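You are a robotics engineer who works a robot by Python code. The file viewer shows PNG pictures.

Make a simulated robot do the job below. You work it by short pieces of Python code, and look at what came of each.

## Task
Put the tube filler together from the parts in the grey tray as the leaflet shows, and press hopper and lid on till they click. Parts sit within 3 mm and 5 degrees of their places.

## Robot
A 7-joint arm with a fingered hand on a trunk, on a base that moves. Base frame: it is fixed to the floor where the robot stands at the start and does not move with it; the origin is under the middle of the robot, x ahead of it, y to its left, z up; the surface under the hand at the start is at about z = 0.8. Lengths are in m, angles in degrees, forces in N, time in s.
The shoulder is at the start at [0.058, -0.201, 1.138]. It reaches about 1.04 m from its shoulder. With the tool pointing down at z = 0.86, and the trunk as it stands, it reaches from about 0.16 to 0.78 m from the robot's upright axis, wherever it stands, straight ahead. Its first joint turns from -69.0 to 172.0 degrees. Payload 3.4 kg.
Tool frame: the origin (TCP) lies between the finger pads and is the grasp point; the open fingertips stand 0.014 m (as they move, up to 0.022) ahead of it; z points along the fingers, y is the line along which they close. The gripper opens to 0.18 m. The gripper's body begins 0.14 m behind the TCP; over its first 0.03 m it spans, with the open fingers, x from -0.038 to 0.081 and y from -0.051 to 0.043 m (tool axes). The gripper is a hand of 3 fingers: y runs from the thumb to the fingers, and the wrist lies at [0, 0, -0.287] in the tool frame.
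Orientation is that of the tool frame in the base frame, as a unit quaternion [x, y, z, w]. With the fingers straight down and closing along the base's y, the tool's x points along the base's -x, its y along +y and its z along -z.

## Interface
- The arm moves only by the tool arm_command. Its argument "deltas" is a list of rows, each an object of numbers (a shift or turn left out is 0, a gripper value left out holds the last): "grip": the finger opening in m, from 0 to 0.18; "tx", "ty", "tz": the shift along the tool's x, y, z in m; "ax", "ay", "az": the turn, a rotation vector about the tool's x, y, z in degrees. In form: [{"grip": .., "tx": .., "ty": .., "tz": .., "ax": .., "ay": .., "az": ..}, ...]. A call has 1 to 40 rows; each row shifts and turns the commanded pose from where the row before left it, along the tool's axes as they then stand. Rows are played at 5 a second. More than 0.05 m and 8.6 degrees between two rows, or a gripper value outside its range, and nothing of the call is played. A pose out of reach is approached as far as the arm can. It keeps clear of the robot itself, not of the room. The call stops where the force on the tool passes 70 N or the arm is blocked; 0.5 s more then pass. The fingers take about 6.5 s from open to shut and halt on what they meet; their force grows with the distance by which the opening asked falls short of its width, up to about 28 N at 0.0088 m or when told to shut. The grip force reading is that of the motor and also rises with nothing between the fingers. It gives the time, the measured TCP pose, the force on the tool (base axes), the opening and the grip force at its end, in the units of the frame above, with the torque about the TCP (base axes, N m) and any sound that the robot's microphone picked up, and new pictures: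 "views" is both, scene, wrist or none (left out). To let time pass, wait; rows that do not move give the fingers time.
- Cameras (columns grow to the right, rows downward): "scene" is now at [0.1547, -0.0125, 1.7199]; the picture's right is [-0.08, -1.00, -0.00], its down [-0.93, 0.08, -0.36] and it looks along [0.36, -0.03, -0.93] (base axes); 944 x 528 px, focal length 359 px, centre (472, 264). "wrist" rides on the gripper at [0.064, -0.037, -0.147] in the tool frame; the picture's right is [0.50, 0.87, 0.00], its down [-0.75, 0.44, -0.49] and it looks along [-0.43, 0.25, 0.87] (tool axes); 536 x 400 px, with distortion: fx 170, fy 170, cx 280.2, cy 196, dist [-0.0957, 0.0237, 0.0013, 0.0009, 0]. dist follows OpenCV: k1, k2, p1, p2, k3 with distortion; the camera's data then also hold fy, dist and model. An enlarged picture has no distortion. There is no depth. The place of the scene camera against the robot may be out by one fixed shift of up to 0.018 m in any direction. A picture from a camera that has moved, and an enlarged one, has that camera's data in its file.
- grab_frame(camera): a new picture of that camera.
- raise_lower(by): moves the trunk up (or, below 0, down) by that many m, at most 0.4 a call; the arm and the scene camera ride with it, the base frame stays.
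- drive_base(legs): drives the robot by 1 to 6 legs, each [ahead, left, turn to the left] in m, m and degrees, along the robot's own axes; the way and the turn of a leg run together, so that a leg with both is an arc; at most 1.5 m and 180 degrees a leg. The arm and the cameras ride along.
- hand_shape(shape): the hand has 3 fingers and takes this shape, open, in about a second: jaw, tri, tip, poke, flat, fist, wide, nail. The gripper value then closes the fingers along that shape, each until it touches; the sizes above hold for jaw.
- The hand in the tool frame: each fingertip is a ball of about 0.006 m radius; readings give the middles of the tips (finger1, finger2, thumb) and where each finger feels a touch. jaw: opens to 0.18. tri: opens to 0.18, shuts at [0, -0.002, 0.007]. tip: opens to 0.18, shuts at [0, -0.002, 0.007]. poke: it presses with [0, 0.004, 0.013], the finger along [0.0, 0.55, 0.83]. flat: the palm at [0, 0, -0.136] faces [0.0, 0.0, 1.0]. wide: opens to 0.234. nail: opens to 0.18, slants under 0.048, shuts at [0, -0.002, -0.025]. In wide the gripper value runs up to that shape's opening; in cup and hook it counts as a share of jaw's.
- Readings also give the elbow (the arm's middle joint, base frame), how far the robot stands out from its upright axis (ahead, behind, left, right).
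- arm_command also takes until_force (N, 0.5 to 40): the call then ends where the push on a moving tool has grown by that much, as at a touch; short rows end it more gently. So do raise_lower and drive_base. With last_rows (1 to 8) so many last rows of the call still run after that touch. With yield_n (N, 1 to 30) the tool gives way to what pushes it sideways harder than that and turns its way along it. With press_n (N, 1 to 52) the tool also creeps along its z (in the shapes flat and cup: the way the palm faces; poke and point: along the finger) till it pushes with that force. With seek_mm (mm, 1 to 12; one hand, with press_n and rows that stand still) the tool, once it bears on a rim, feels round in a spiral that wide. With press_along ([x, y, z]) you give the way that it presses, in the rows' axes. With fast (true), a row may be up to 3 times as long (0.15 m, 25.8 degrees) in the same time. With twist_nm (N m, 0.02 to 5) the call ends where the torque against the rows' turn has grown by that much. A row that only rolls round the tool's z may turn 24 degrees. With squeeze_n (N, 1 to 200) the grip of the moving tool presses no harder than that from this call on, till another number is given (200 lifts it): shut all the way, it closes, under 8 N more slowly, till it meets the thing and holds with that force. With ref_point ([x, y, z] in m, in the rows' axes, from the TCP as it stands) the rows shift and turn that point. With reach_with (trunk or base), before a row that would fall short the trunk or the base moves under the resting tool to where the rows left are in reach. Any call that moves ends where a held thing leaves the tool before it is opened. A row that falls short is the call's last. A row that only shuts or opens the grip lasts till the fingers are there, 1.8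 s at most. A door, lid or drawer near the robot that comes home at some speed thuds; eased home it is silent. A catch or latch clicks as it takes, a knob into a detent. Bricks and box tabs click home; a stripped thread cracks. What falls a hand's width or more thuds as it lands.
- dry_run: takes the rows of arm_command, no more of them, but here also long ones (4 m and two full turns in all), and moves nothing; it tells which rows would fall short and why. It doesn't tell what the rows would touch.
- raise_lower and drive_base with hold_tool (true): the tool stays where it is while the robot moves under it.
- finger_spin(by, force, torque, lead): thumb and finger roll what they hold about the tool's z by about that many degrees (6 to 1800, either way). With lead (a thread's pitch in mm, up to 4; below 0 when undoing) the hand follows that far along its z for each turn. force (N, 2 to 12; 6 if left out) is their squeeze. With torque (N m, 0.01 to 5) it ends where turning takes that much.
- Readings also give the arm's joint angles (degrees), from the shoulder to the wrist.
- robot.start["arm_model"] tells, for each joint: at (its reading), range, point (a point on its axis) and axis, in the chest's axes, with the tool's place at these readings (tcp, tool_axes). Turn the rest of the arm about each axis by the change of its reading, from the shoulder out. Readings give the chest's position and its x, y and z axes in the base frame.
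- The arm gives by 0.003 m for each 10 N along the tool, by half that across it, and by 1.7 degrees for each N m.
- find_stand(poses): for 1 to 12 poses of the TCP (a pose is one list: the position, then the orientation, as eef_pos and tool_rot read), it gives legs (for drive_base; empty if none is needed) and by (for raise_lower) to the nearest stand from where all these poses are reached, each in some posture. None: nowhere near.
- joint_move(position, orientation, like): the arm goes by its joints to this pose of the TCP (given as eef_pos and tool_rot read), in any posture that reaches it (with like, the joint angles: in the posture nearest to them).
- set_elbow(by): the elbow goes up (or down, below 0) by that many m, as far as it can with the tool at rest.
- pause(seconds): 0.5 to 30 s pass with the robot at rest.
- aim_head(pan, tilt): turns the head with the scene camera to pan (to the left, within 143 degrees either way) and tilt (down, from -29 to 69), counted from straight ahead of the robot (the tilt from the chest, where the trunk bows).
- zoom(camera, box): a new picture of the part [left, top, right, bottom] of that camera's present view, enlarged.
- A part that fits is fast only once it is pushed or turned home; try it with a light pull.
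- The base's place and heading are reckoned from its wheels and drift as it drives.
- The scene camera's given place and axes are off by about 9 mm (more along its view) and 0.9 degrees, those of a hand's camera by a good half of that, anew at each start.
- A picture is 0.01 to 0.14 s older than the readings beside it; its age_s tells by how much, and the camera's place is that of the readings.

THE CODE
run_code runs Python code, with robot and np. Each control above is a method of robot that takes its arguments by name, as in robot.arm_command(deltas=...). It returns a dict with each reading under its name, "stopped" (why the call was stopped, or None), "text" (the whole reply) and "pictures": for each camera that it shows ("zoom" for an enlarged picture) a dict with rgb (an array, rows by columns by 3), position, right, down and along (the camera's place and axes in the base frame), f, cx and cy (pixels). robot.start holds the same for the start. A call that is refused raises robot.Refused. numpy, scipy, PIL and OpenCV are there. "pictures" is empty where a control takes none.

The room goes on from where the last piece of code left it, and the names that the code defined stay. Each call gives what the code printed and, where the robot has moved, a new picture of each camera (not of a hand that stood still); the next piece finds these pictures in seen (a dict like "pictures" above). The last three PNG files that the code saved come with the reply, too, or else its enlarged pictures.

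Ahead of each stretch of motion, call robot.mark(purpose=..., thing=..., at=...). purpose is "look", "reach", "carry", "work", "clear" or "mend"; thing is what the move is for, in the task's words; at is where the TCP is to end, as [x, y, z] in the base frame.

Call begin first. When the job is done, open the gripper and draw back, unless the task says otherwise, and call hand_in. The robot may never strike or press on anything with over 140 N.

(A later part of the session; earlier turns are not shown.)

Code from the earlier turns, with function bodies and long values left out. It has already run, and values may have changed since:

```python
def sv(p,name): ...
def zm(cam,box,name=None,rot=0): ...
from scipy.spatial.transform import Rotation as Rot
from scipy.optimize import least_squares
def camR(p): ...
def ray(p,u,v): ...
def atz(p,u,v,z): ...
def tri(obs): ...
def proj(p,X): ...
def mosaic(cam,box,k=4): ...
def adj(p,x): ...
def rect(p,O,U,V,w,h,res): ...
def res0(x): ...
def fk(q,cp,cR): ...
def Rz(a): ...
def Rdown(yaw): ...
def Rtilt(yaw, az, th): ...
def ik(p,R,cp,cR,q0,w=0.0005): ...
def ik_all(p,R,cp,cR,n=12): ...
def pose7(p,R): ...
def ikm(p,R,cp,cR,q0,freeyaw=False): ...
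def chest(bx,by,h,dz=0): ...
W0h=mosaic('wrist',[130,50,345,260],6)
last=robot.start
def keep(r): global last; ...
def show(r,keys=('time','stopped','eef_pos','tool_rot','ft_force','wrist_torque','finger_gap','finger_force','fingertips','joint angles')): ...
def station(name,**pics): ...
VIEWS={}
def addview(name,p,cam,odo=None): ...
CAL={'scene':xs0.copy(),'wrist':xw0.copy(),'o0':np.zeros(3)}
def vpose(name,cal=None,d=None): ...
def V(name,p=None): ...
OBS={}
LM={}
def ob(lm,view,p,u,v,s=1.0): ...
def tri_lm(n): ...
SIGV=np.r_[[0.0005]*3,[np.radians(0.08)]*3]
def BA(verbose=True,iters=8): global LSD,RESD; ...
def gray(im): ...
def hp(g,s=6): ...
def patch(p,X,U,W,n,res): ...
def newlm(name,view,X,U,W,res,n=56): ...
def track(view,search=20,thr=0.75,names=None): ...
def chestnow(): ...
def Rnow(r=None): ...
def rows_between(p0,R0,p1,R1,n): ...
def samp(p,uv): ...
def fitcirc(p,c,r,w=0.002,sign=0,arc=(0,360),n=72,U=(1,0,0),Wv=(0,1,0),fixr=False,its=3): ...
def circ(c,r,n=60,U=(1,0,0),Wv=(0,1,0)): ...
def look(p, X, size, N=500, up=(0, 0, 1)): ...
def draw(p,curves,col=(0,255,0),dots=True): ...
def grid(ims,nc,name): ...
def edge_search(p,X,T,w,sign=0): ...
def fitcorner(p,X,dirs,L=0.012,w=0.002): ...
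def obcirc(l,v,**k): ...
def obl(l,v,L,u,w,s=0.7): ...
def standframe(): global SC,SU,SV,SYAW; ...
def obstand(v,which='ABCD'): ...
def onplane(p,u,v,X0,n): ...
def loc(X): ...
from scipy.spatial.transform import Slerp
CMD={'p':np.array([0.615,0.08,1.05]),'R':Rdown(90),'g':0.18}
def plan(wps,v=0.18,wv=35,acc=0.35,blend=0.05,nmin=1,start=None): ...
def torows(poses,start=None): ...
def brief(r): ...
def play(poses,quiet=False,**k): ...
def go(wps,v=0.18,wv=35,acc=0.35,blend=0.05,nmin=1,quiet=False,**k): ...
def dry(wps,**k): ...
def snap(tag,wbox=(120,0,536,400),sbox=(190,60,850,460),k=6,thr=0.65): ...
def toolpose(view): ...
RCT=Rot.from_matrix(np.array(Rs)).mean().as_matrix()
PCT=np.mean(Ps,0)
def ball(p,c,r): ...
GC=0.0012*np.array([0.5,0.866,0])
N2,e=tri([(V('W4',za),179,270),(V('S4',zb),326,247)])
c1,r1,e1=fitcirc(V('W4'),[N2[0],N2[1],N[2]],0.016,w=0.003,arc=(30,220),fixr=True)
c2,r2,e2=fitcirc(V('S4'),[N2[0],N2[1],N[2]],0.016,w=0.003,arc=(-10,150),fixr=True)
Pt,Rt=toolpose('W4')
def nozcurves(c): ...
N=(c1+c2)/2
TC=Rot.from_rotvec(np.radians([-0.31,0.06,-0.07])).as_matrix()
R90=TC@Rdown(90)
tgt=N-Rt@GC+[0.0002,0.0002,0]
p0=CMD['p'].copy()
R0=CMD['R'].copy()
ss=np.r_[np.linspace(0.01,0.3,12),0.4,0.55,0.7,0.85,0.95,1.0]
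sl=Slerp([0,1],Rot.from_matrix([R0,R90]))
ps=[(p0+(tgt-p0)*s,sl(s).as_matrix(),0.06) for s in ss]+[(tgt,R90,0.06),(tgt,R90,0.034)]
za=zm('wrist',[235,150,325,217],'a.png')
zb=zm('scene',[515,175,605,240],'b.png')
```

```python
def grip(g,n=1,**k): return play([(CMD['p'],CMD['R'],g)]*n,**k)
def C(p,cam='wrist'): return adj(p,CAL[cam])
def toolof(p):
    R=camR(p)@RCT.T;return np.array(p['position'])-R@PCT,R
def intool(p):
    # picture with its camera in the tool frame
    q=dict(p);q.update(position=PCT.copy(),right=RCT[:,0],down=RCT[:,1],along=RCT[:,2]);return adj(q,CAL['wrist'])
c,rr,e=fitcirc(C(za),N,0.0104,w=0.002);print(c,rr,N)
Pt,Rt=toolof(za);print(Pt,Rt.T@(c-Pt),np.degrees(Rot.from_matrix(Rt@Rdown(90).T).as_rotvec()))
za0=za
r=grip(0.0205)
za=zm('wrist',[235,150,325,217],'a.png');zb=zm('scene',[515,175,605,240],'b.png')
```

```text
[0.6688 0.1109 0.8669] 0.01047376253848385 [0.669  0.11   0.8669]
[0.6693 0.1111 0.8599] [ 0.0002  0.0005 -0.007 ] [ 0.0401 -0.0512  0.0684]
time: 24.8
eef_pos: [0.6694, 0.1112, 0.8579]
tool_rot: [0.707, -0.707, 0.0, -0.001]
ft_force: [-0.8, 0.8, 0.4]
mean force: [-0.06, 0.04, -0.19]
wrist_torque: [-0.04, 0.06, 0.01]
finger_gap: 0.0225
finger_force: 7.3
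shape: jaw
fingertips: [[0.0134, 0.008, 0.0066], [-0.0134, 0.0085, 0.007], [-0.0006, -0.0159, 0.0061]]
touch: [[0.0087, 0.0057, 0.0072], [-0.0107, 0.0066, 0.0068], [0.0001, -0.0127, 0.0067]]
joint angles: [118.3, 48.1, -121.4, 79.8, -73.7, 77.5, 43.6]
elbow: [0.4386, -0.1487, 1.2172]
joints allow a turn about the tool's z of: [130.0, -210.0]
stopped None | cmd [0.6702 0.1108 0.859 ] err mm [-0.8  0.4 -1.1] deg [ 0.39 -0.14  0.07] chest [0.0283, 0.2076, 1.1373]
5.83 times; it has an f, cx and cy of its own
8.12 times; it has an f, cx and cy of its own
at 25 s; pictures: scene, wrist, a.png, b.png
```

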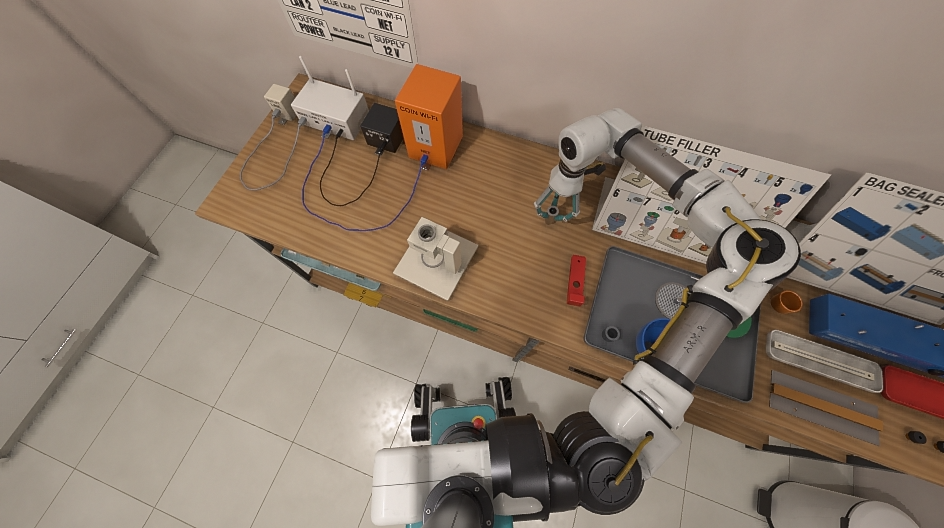

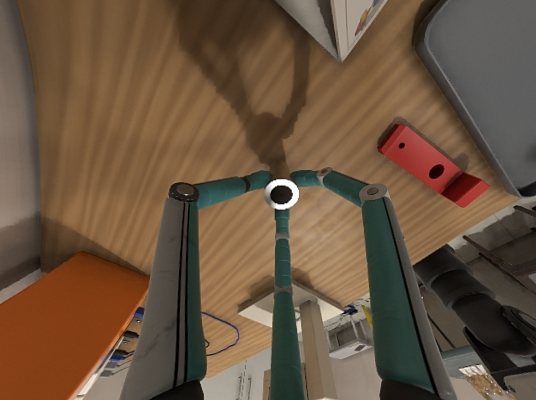

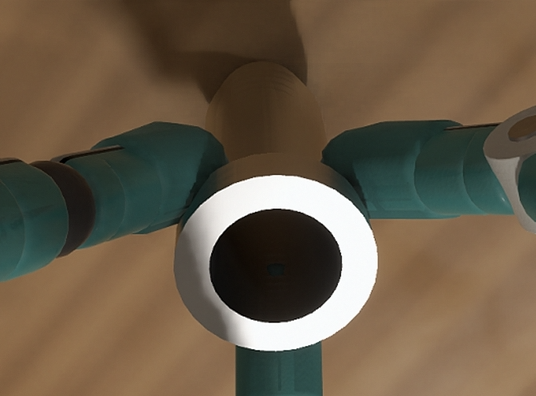

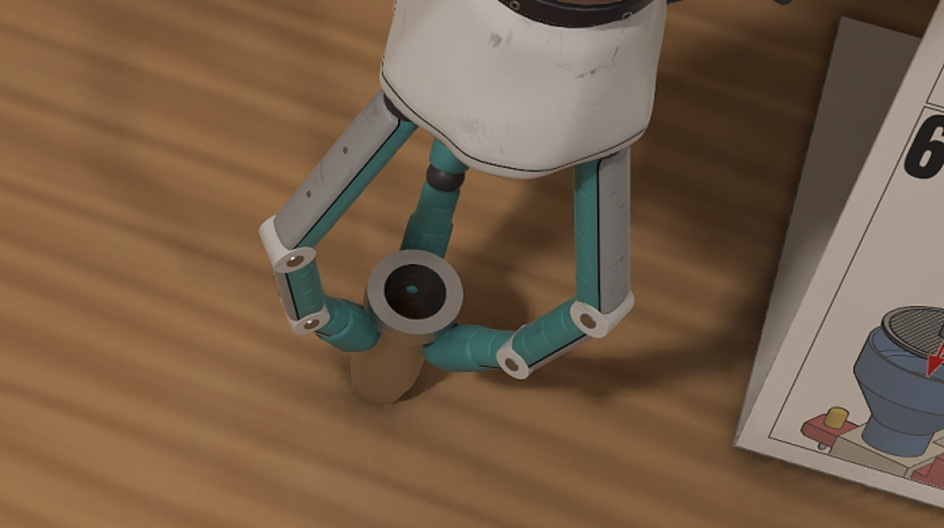

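```python
standframe()
H=np.array([SC[0],SC[1],1.037])-Rdown(90)@GC
robot.mark(purpose='carry',thing='nozzle',at=[float(H[0]),float(H[1]),0.984])
p0=CMD['p']
r=go([(p0+[0,0,0.08],),([0.61,0.21,1.045],),(H+[0.01,-0.02,0.012],),(H,)],v=0.2)
za=zm('wrist',[235,125,325,215],'a.png');zb=zm('scene',[390,190,470,255],'b.png')
```

```text
stand [0.4831 0.4045 0.9555] -13.82861192166132 0.06974846382959063 0.06974892446370923 collar [0.4833 0.4045 0.9657]
time: 28.3
eef_pos: [0.4837, 0.405, 1.0369]
tool_rot: [-0.707, 0.707, 0.0, -0.003]
ft_force: [-0.5, -0.7, -1.0]
wrist_torque: [-0.01, 0.0, 0.0]
finger_gap: 0.0224
finger_force: 6.1
shape: jaw
fingertips: [[0.0131, 0.0065, 0.007], [-0.0134, 0.0085, 0.007], [-0.0002, -0.0168, 0.0069]]
touch: [[0.0086, 0.0054, 0.0069], [-0.0103, 0.0049, 0.0077], [-0.0001, -0.013, 0.006]]
joint angles: [129.8, 15.5, -109.4, 81.1, -57.8, 86.6, 76.7]
elbow: [0.4329, 0.0517, 1.3333]
joints allow a turn about the tool's z of: [110.0, -250.0]
stopped None | cmd [0.4841 0.4051 1.037 ] err mm [-0.4 -0.1 -0.1] deg [0.07 0.18 0.07] chest [0.0277, 0.2093, 1.1401]
4.30 times; it has an f, cx and cy of its own
8.12 times; it has an f, cx and cy of its own
at 28 s; pictures: scene, wrist, a.png, b.png
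```

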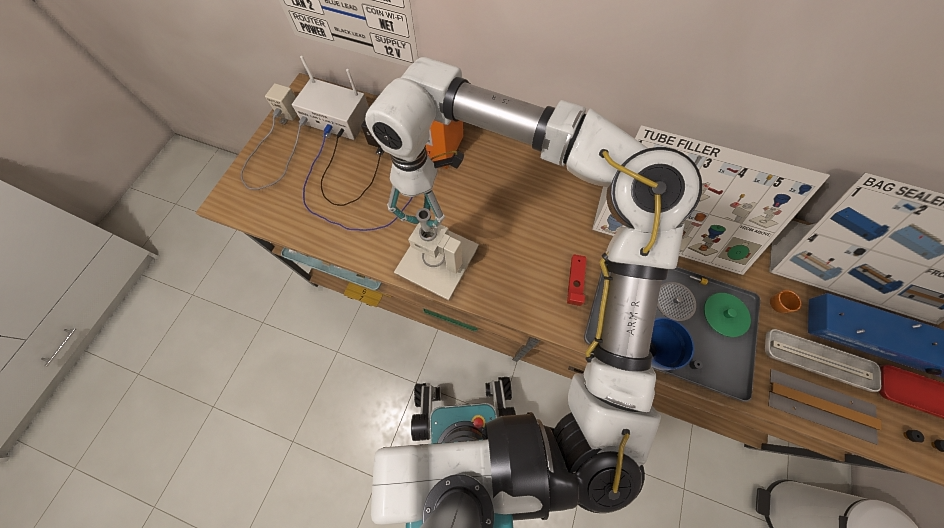

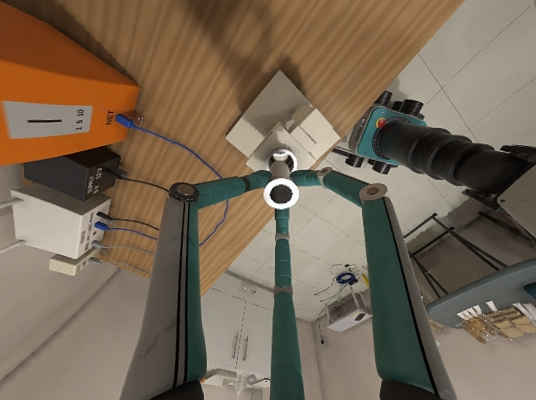

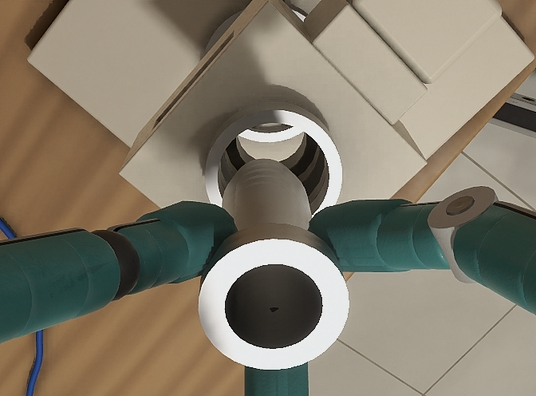

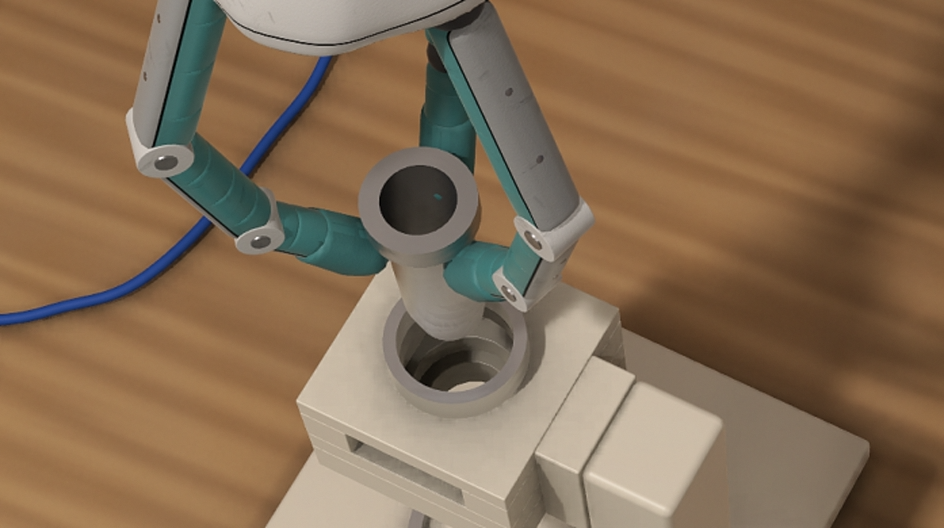

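```python
snap('5',wbox=(100,0,536,300))
obstand('W5','AB');obcirc('col','W5',arc=(200,400));obstand('S5','BCD')
for l in ['m2','big']: obcirc(l,'S5')
BA();standframe()
def tri_circ(views,c0,r,**k):
    c=np.array(c0,float)
    for it in range(2):
        obs=[]
        for p in views:
            kk=dict(k)
            if isinstance(p,tuple): kk['arc']=p[1];p=p[0]
            cc,rr,e=fitcirc(p,c,r,**kk);obs.append((p,*proj(p,cc)[0]))
            if it: print('   r',round(rr*1000,2),'e',round(e*1000,2))
        c,e=tri(obs)
    return c,e
top,e=tri_circ([V('W5'),V('S5')],[SC[0],SC[1],1.045],0.0104);print(top,e,loc(top))
def nozc(top,tip):
    a=(tip-top)/np.linalg.norm(tip-top);return [circ(top,0.016,40),circ(top+a*0.054,0.012,40),circ(top+a*0.066,0.0095,40)]
tip=top-[0,0,0.066]
La=look(V('W5'),tip,0.06,800);Lb=look(V('S5'),tip,0.06,800)
grid([draw(L,nozc(top,tip)) for L in (La,Lb)],2,'a.png')
print(toolpose('W5')[0],CMD['p'])
```

```text
W 0
S 43
W5 A [4.7 3.9] 1.19 0.6 | W5 B [1.5 1.5] 2.61 0.9 | 
col W5 [-0.5  0.8  0. ] 17.94 0.16
S5 B [ 0.7 -1. ] 0.06 15.2 | S5 C [ 0.7 -1. ] 0.0 26.9 | S5 D [ 0.7 -0.9] 0.02 29.7 | 
m2 S5 [ 0.6 -0.3  0. ] 3.51 0.03
big S5 [ 0.6 -0.3  0. ] 10.0 0.04
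scene [ 14.52   4.15 -12.76   0.48   0.42  -0.35] +- [1.11 1.16 2.46 0.07 0.07 0.1 ]
wrist [-1.43 -2.48  0.2  -0.09  0.24  0.71] +- [0.7  1.06 2.   0.06 0.08 0.1 ]
o0 [-1.16 -0.86  0.12] +- [0.93 0.94 0.06]
S0 [ 0.45 -0.41  0.12  0.07  0.07  0.  ] (84, 0.21)
W0 [ 0.61 -0.13  0.01  0.   -0.04 -0.06] (91, 0.14)
S1 [-0.19 -0.06 -0.02 -0.02 -0.01 -0.01] (75, 0.2)
W1 [-0.54  0.17 -0.16 -0.03  0.05 -0.04] (80, 0.21)
W2 [ 0.52 -0.22 -0.27  0.04  0.02  0.06] (14, 0.29)
S2 [-0.07  0.24 -0.13 -0.   -0.01 -0.  ] (79, 0.18)
W3 [-0.24 -0.33  0.29  0.02  0.02  0.06] (7, 0.44)
S3 [-0.09  0.04  0.03 -0.01 -0.01 -0.  ] (55, 0.12)
W4 [-0.41  0.74  0.19 -0.08 -0.03  0.02] (3, 0.25)
S4 [-0.08  0.12 -0.03 -0.01 -0.01 -0.  ] (51, 0.11)
W5 [ 0.02 -0.29 -0.05  0.03  0.    0.  ] (1, 0.13)
S5 [ 0.03  0.09 -0.02 -0.02 -0.02  0.  ] (48, 0.11)
stand [0.4829 0.4047 0.956 ] -13.813212313136656 0.06982429376941438 0.06982369140040838 collar [0.4831 0.4047 0.9663]
   r 10.3 e 0.07
   r 10.45 e 0.06
[0.4828 0.4043 1.0469] [0.0015, 0.0015] [-0.  -0.4 90.9]
[0.4831 0.4033 1.0371] [0.4841 0.4051 1.037 ]
at 28 s; pictures: a.png
```

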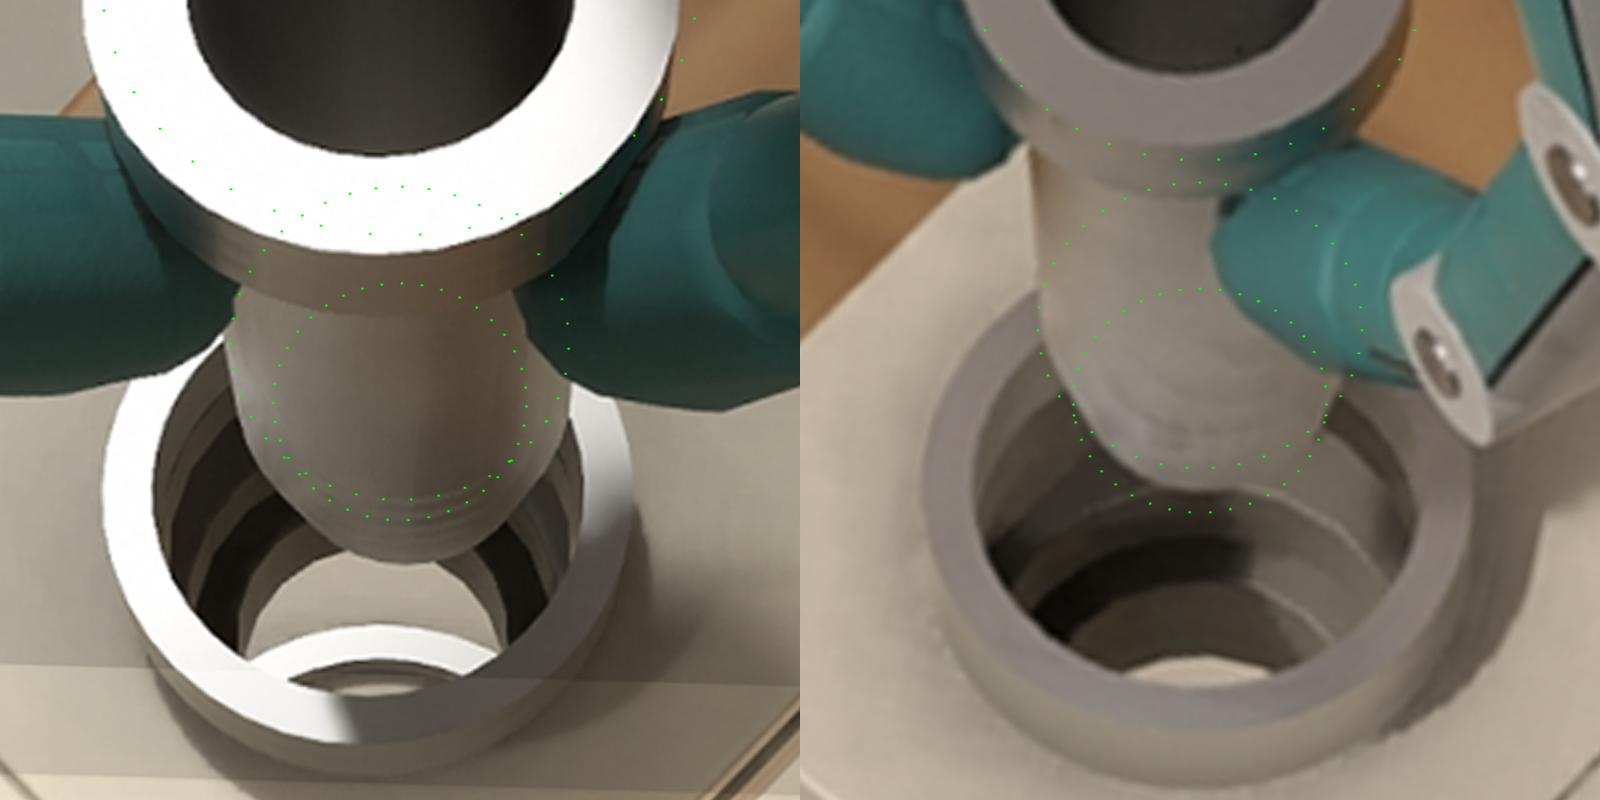

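```python
def SP(u,v,z): return SC+SU*u+SV*v+np.array([0,0,z])
def seg(a,b_,n=20): return np.linspace(a,b_,n)
def standcurves():
    h=0.035;cs=[seg(SP(h,h,0),SP(h,-h,0)),seg(SP(h,-h,0),SP(-h,-h,0)),seg(SP(-h,-h,0),SP(-h,h,0)),seg(SP(-h,h,0),SP(h,h,0)),circ(SP(0,0,0.010),0.017),circ(SP(0,0,0.010),0.021)]
    for s in(1,-1):
        for z in(-0.0084,-0.022): cs.append(seg(SP(s*h,0.0195,z),SP(s*h,-0.0195,z)))
    return cs
OBS.pop(('col','W5'));VIEWS['W5']['d']=np.zeros(6);BA(False);standframe()
La=look(V('W5'),SC,0.2,1100)
grid([draw(La,standcurves()+[np.array([LM[k] for k in('pA','pB','pC','pD')])],col=(255,0,0))],1,'a.png')
```

```text
stand [0.4831 0.4045 0.9556] -13.829386409971317 0.06975090268314484 0.06975344686976319 collar [0.4833 0.4045 0.9658]
at 28 s; pictures: a.png
```

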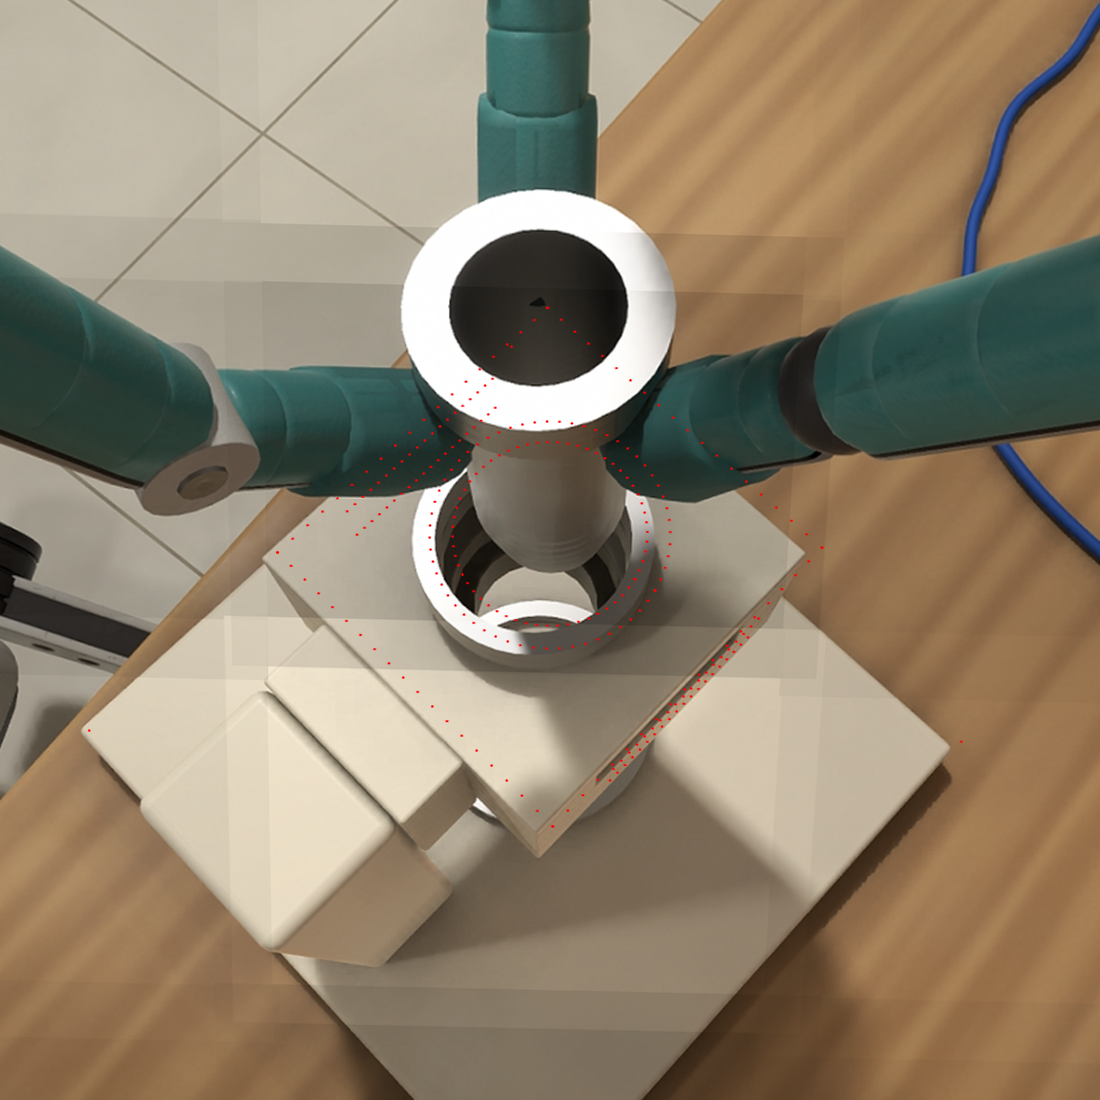

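```python
SIGW=np.r_[[0.0015]*3,[np.radians(0.15)]*3]
for v in VIEWS:
    if VIEWS[v]['cam']=='wrist': VIEWS[v]['sig']=SIGW
def addview(name,p,cam,odo=None): VIEWS[name]={'p':p,'cam':cam,'odo':odo,'d':np.zeros(6),'sig':SIGW if cam=='wrist' else SIGV}
for n,uv in dict(A=(805,552),B=(537,833),C=(263,558),pC=(81,731),pA=(950,746)).items(): obl(n,'W5',La,*uv,s=1.5)
BA(False);standframe();print(track('W5',thr=0.5,names='floor'))
obstand('W5','ABC');obcirc('col','W5',arc=(200,400));BA();standframe()
top,e=tri_circ([V('W5'),V('S5')],[SC[0],SC[1],1.045],0.0104);print(top,e,loc(top))
tip=top-[0,0,0.066]
La=look(V('W5'),tip,0.06,800);Lb=look(V('S5'),tip,0.06,800)
grid([draw(L,nozc(top,tip)+[circ(SP(0,0,0.010),0.017)]) for L in (La,Lb)],2,'a.png')
print(toolpose('W5')[0],CMD['p'])
```

```text
stand [0.4826 0.4034 0.9554] -13.582415380497338 0.0696576466705319 0.06966729762099771 collar [0.4828 0.4034 0.9656]
0
W5 A [0.3 0.2] 0.12 35.0 | W5 B [-0.4 -1.3] 2.11 16.2 | W5 C [ 1.  -0.2] 0.18 33.9 | 
col W5 [-0.2 -0.1  0. ] 17.14 0.02
scene [ 17.32   4.48 -10.11   0.47   0.31  -0.57] +- [1.82 1.65 3.3  0.1  0.1  0.19]
wrist [-2.38 -2.81  1.4  -0.09  0.35  0.5 ] +- [1.32 1.41 2.32 0.09 0.13 0.18]
o0 [ 1.7  -1.13  0.12] +- [1.52 1.36 0.08]
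S0 [ 0.15 -0.22 -0.09  0.03  0.03 -0.01] (84, 0.16)
W0 [ 1.86 -0.66  0.25  0.01 -0.05 -0.05] (91, 0.11)
S1 [-0.13 -0.09  0.01 -0.01 -0.   -0.  ] (75, 0.2)
W1 [-1.27 -0.23  0.19 -0.04  0.06 -0.03] (80, 0.21)
W2 [ 0.69 -0.66 -0.37  0.03  0.01  0.07] (14, 0.26)
S2 [-0.    0.2  -0.08  0.   -0.01  0.  ] (79, 0.18)
W3 [-0.29 -0.6   0.06 -0.02  0.05  0.09] (7, 0.27)
S3 [-0.03  0.    0.07 -0.   -0.   -0.  ] (55, 0.12)
W4 [-0.48  0.93 -0.22 -0.04  0.    0.02] (3, 0.09)
S4 [-0.02  0.07  0.02 -0.01 -0.01  0.  ] (51, 0.1)
W5 [-1.11  0.52  0.44  0.03 -0.02 -0.01] (6, 0.25)
S5 [ 0.09  0.06  0.02 -0.01 -0.01  0.  ] (48, 0.11)
stand [0.4826 0.4033 0.9554] -13.562525337789126 0.0696645580915637 0.06966256837693278 collar [0.4827 0.4033 0.9656]
   r 10.32 e 0.07
   r 10.44 e 0.06
[0.4835 0.4047 1.0453] [0.0001, 0.0001] [ 0.6  1.5 90. ]
[0.4836 0.4047 1.037 ] [0.4841 0.4051 1.037 ]
at 28 s; pictures: a.png
```

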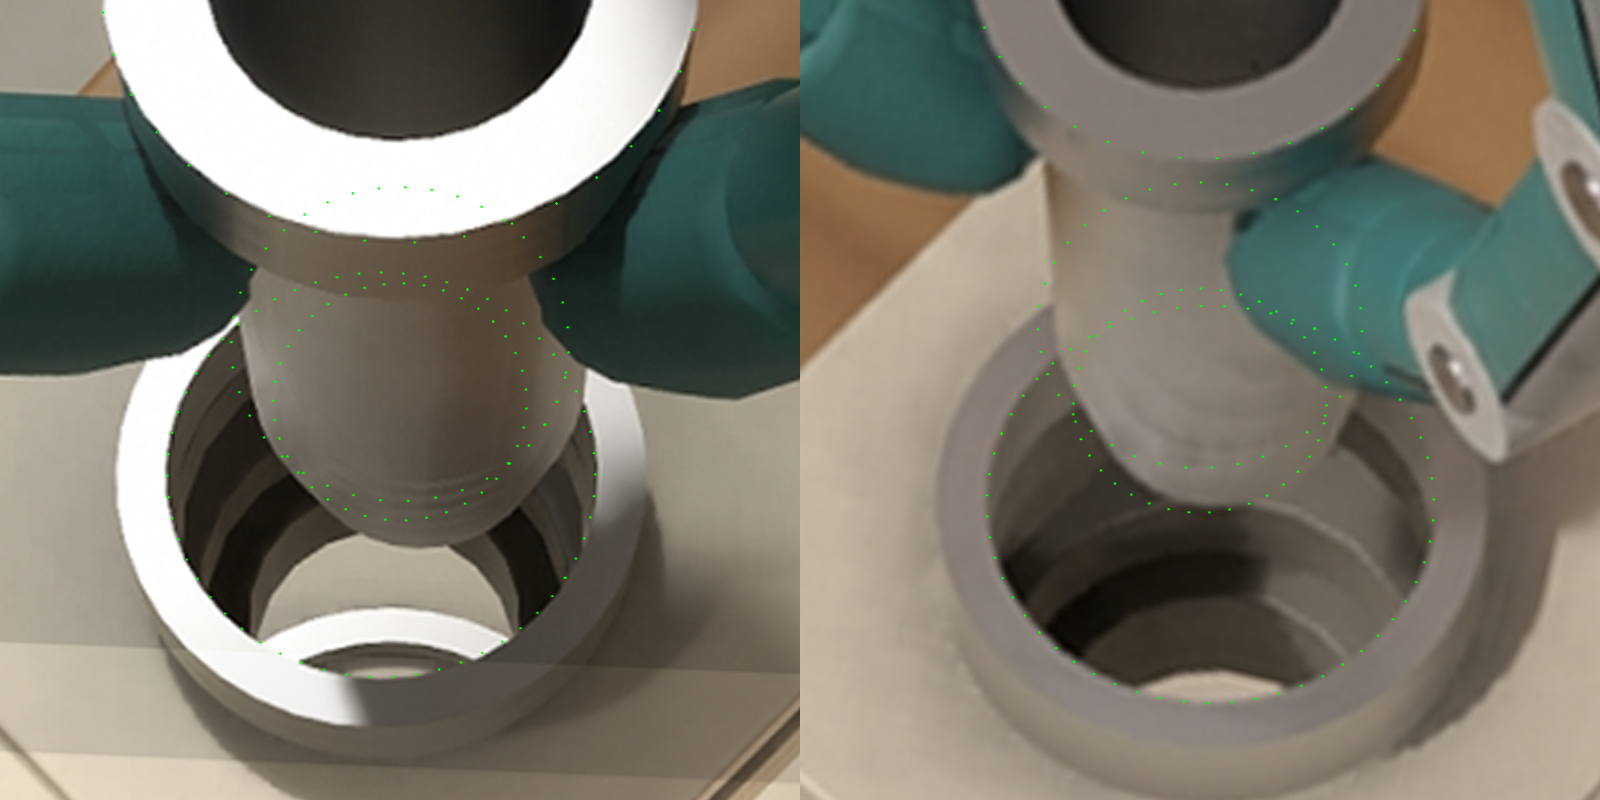

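```python
def Rv(v): return Rot.from_rotvec(np.radians(v)).as_matrix()
p1=CMD['p']+[-0.0010,-0.0014,0];R1=Rv([0,1.3,0])@CMD['R']
r=go([(p1-[0,0,0.015],R1),([p1[0],p1[1],0.9835],)],v=0.04,acc=0.1,until_force=4)
za=zm('wrist',[235,140,325,225],'a.png');zb=zm('scene',[390,200,470,265],'b.png')
```

```text
time: 31.2
eef_pos: [0.4836, 0.4037, 0.9838]
tool_rot: [-0.706, 0.708, 0.007, -0.009]
ft_force: [-0.1, -0.3, -0.2]
wrist_torque: [0.0, 0.03, -0.01]
finger_gap: 0.0226
finger_force: 7.0
shape: jaw
fingertips: [[0.0131, 0.0065, 0.007], [-0.0134, 0.0085, 0.007], [-0.0002, -0.0168, 0.0069]]
touch: [[0.0085, 0.0048, 0.0067], [-0.0121, 0.0042, 0.0067], [-0.0001, -0.0132, 0.0058]]
joint angles: [126.3, 16.1, -111.8, 83.9, -59.8, 81.9, 77.5]
elbow: [0.4452, 0.0512, 1.3109]
joints allow a turn about the tool's z of: [110.0, -250.0]
stopped None | cmd [0.4831 0.4037 0.9835] err mm [ 0.5 -0.   0.3] deg [ 0.15 -0.06 -0.1 ] chest [0.0279, 0.2092, 1.14]
4.58 times; it has an f, cx and cy of its own
8.12 times; it has an f, cx and cy of its own
at 31 s; pictures: scene, wrist, a.png, b.png
```

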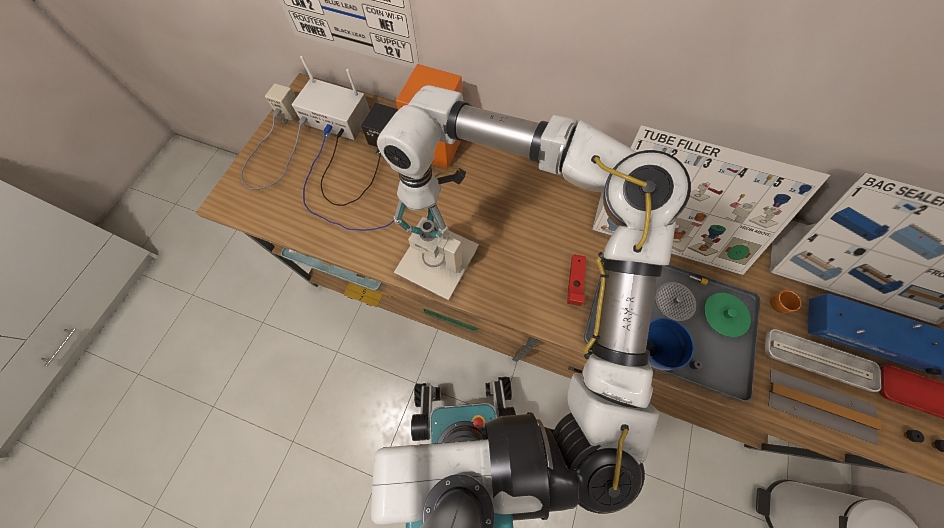

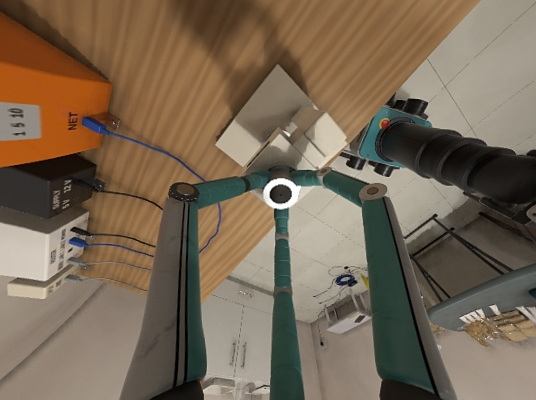

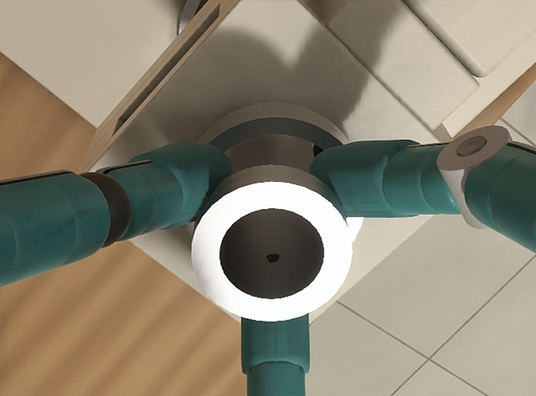

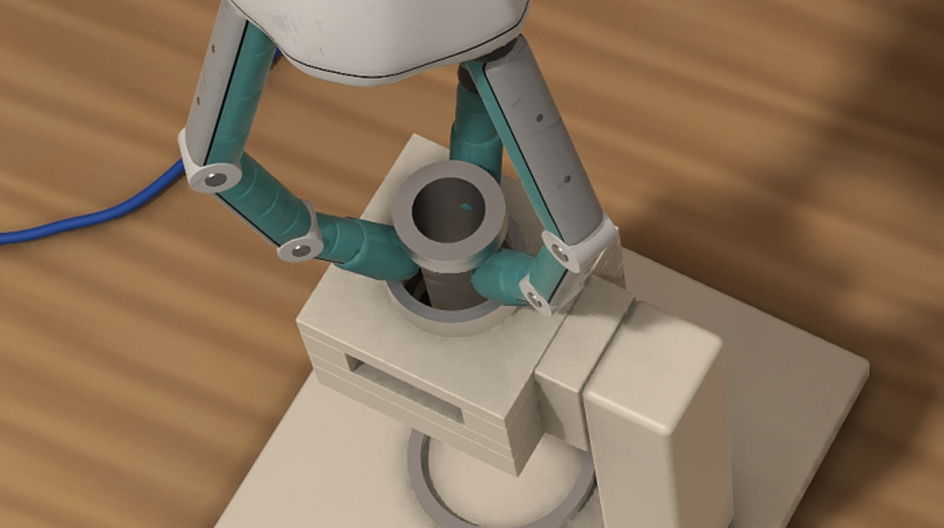

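```python
snap('6',wbox=(190,50,400,260),sbox=(370,120,830,350))
obstand('S6','ACD');obstand('W6','ABC')
for l in ['m2','big','m4']: obcirc(l,'S6')
BA(False);standframe()
top,e=tri_circ([V('W6'),V('S6')],[SC[0],SC[1],0.992],0.0104);print(top,e,loc(top),toolpose('W6')[0],VIEWS['W6']['d'])
if np.hypot(*loc(top)[:2])<1.0:
    robot.mark(purpose='clear',thing='nozzle',at=[float(a) for a in CMD['p']])
    r=grip(0.042)
    za=zm('wrist',[235,140,325,225],'a.png');zb=zm('scene',[390,200,470,265],'b.png')
```

```text
W 0
S 44
S6 A [ 0.2 -0. ] 0.23 30.2 | S6 C [ 0.3 -0. ] 0.02 20.7 | S6 D [ 0.2 -0. ] 0.0 25.7 | 
W6 A [-0.   7.9] 1.99 1.1 | W6 B [ 0.7 -4.2] 0.2 7.5 | W6 C [2.9 4. ] 2.25 1.6 | 
m2 S6 [ 0.2 -0.1  0. ] 3.52 0.04
big S6 [ 0.2 -0.1  0. ] 10.0 0.04
m4 S6 [-1.7 -1.1  0. ] 12.23 0.31
stand [0.4827 0.4032 0.9552] -13.557984122115851 0.06964814801613835 0.0696475237098596 collar [0.4828 0.4032 0.9655]
   r 10.33 e 0.02
   r 10.33 e 0.03
[0.4841 0.4022 0.9936] [0.0002, 0.0002] [ 1.6 -0.7 38.4] [0.4834 0.4024 0.9848] [-0.0001  0.0004  0.0001 -0.0002 -0.     -0.    ]
at 31 s; pictures: 515_zoom.png, 516_zoom.png, 517_zoom.png
```

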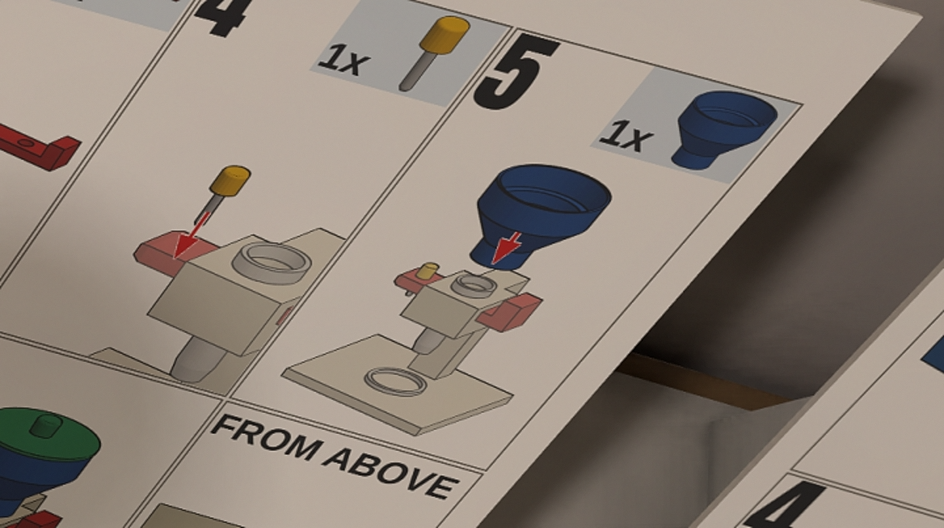

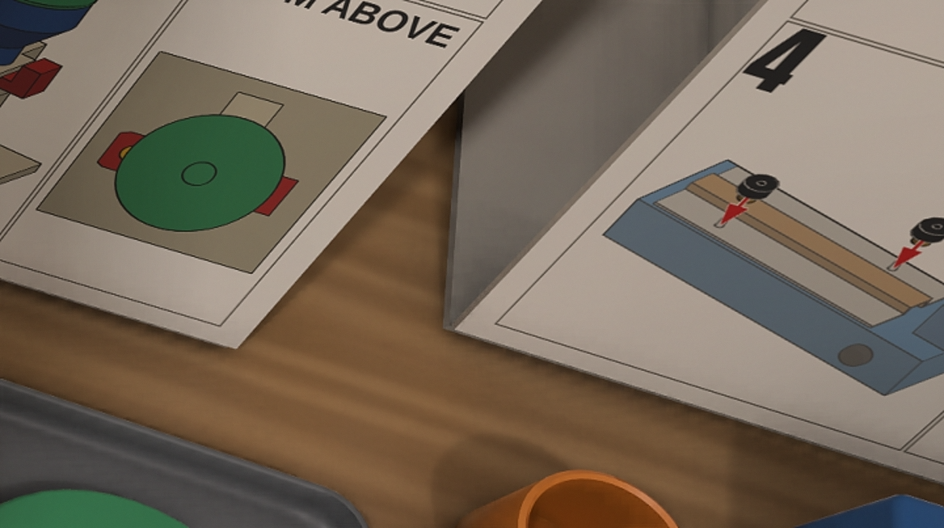

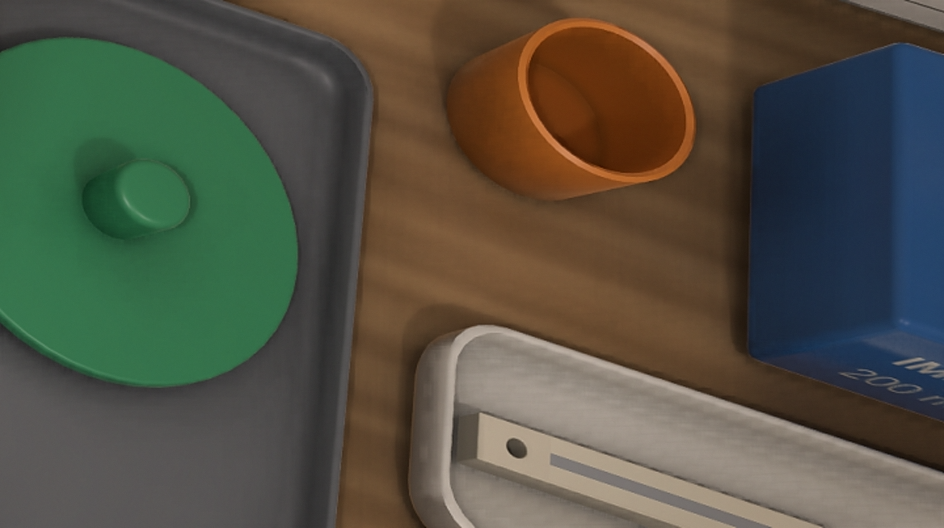

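```python
OBS.pop(('m4','S6'));OBS.pop(('B','W6'));VIEWS['W6']['d']=np.zeros(6);BA(False);standframe()
def tang(Cv): 
    T=np.gradient(Cv,axis=0);return T/np.linalg.norm(T,axis=1)[:,None]
def edgefit(views,model,x0,sig,ws=(12,6,3,2),smin=2.0,verbose=True):
    # model(x,k) -> list of curves seen in view k; fits x with a prior sig round x0
    x0=np.array(x0,float);x=x0.copy();sig=np.array(sig,float)
    for w in ws:
        data=[]
        for k,p in enumerate(views):
            cs=model(x,k);X=np.vstack(cs);T=np.vstack([tang(c) for c in cs])
            uv,nr,off,s=edge_search(p,X,T,w);H,Wd=p['rgb'].shape[:2]
            ok=(s>smin)&(uv[:,0]>3)&(uv[:,1]>3)&(uv[:,0]<Wd-3)&(uv[:,1]<H-3)&(np.abs(off)<w-0.1)
            for sg in(-4,4):
                col=samp(p,uv+nr*(off+sg)[:,None]);ok&=~((col[:,1]>col[:,0]*1.35)&(col[:,2]>col[:,0]*1.25)&(col[:,2]<col[:,1]*1.15)&(col[:,2]>col[:,1]*0.8))
            data.append((uv+nr*off[:,None],nr,ok))
        def f(z):
            xx=x0+z*sig
            return np.concatenate([(((proj(p,np.vstack(model(xx,k)))-d[0])*d[1]).sum(1))[d[2]] for k,(p,d) in enumerate(zip(views,data))]+[z])
        o=least_squares(f,(x-x0)/sig,loss='cauchy',f_scale=max(0.6,w/4));x=x0+o.x*sig
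    sd=np.sqrt(np.diag(np.linalg.pinv(o.jac.T@o.jac)))*sig
    if verbose: print('edgefit n',[int(d[2].sum()) for d in data],'med',round(float(np.median(np.abs(o.fun[:-len(x)]))),2),'inl',round(float((np.abs(o.fun[:-len(x)])<1).mean()),2),'sd',np.round(sd*1000,2))
    return x,sd
def headedges():
    h=0.0349;return [seg(SP(h,h,0),SP(h,-h,0),30),seg(SP(h,-h,0),SP(-h,-h,0),30),seg(SP(-h,-h,0),SP(-h,h,0),30),seg(SP(-h,h,0),SP(h,h,0),30)]
def reg_stand(p,extra=None,ws=(16,8,4,2)):
    cs=headedges()+(extra or [])
    x,sd=edgefit([p],lambda x,k:[c+x for c in cs],[0,0,0],[0.002,0.002,0.001],ws=ws)
    q=dict(p);q['position']=np.array(p['position'])-x;print('shift mm',np.round(-x*1000,2));return q
W6r=reg_stand(V('W6'))
top,e=tri_circ([W6r,V('S6')],[SC[0],SC[1],0.992],0.0104);print(top,e,loc(top))
grid([draw(look(W6r,SC,0.12,900),standcurves(),col=(255,0,0)),draw(look(V('S6'),SC,0.12,900),standcurves()+[circ(SP(0,0,0.0366),0.0104)],col=(255,0,0))],2,'a.png')
```

```text
stand [0.4826 0.4033 0.9553] -13.558791822860595 0.06966606164097439 0.06966519521422045 collar [0.4827 0.4033 0.9656]
edgefit n [65] med 0.28 inl 0.89 sd [0.04 0.08 0.22]
shift mm [-0.28  0.65 -1.01]
   r 10.28 e 0.02
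   r 10.34 e 0.03
[0.4842 0.4022 0.9933] [0.0, 0.0] [ 1.8 -0.7 37.9]
at 31 s; pictures: a.png
```

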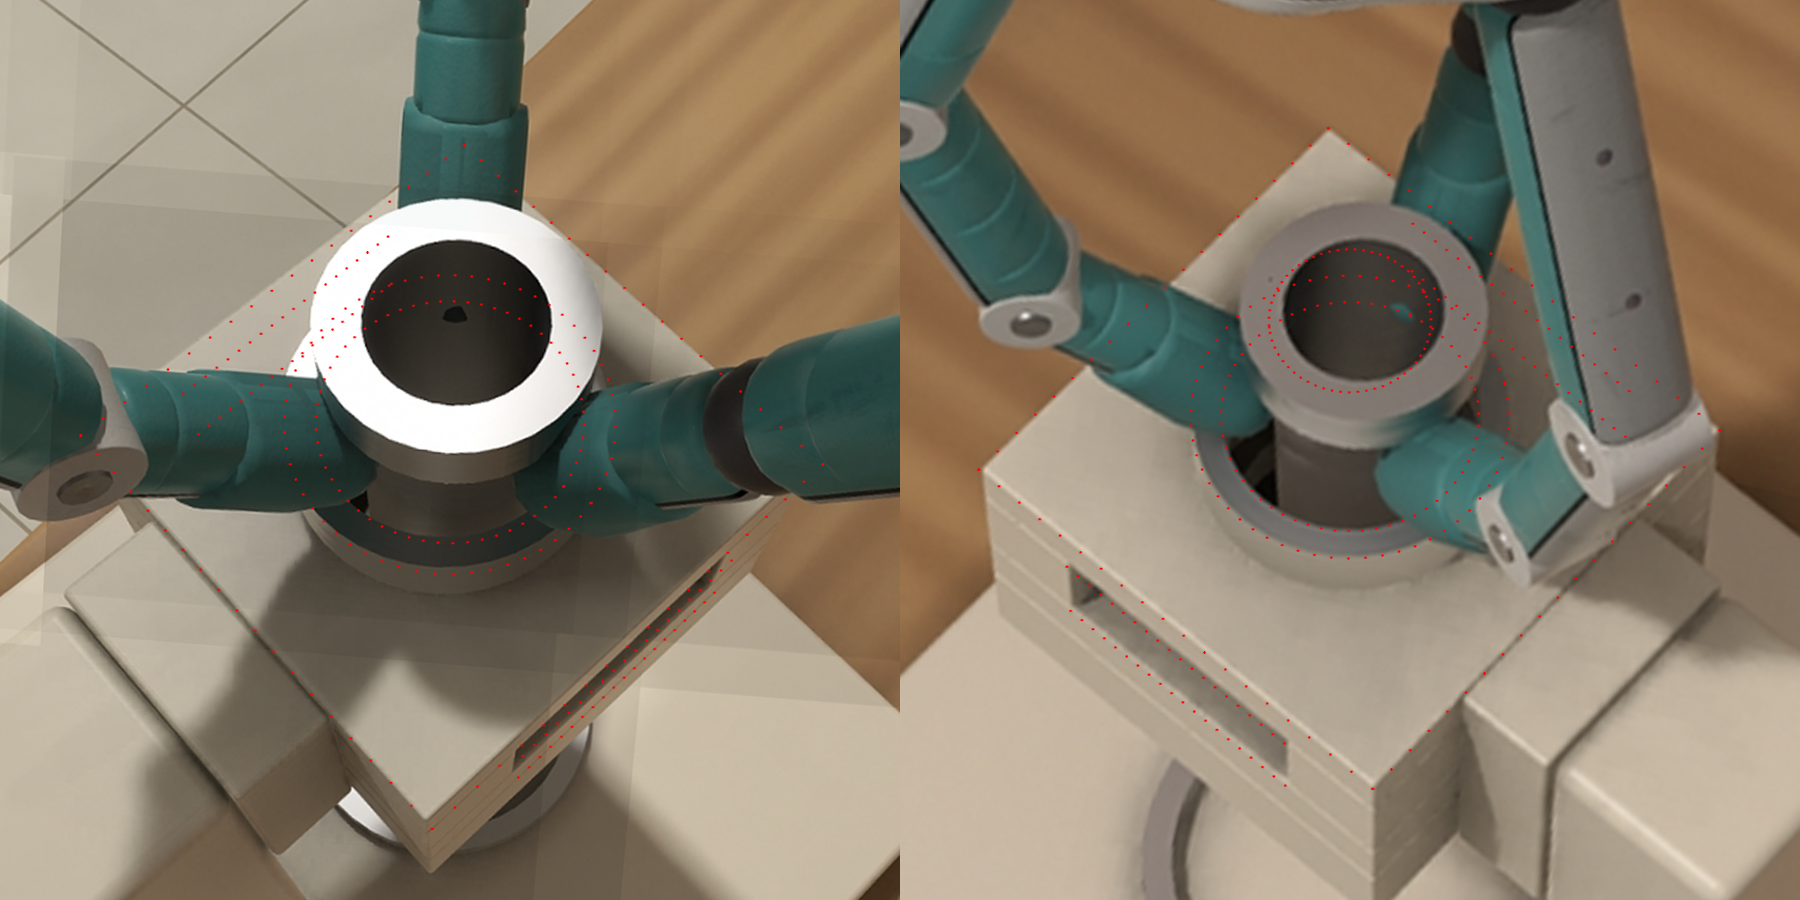

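```python
p1=CMD['p']+[-0.0015,0.0010,-0.0012]
robot.mark(purpose='carry',thing='nozzle',at=[float(a) for a in p1])
r=play([(p1,CMD['R'],CMD['g']),(p1,CMD['R'],CMD['g']),(p1,CMD['R'],CMD['g']),(p1,CMD['R'],0.042)])
za=zm('wrist',[235,140,325,225],'a.png');zb=zm('scene',[390,200,470,265],'b.png')
```

```text
time: 32.9
eef_pos: [0.482, 0.4041, 0.9828]
tool_rot: [-0.706, 0.708, 0.007, -0.009]
ft_force: [0.4, 0.3, 0.1]
mean force: [0.3, 0.12, -0.45]
wrist_torque: [0.0, 0.0, 0.02]
finger_gap: 0.0421
finger_force: 0.0
shape: jaw
fingertips: [[0.0229, 0.0136, 0.007], [-0.0231, 0.0126, 0.0058], [0.0002, -0.0275, 0.0076]]
joint angles: [126.2, 15.9, -111.8, 83.9, -59.9, 81.7, 77.7]
elbow: [0.4455, 0.0555, 1.3102]
joints allow a turn about the tool's z of: [110.0, -250.0]
stopped None | cmd [0.4816 0.4047 0.9823] err mm [ 0.4 -0.6  0.5] deg [ 0.15 -0.06 -0.1 ] chest [0.0278, 0.2091, 1.14]
4.58 times; it has an f, cx and cy of its own
8.12 times; it has an f, cx and cy of its own
at 33 s; pictures: scene, wrist, a.png, b.png
```

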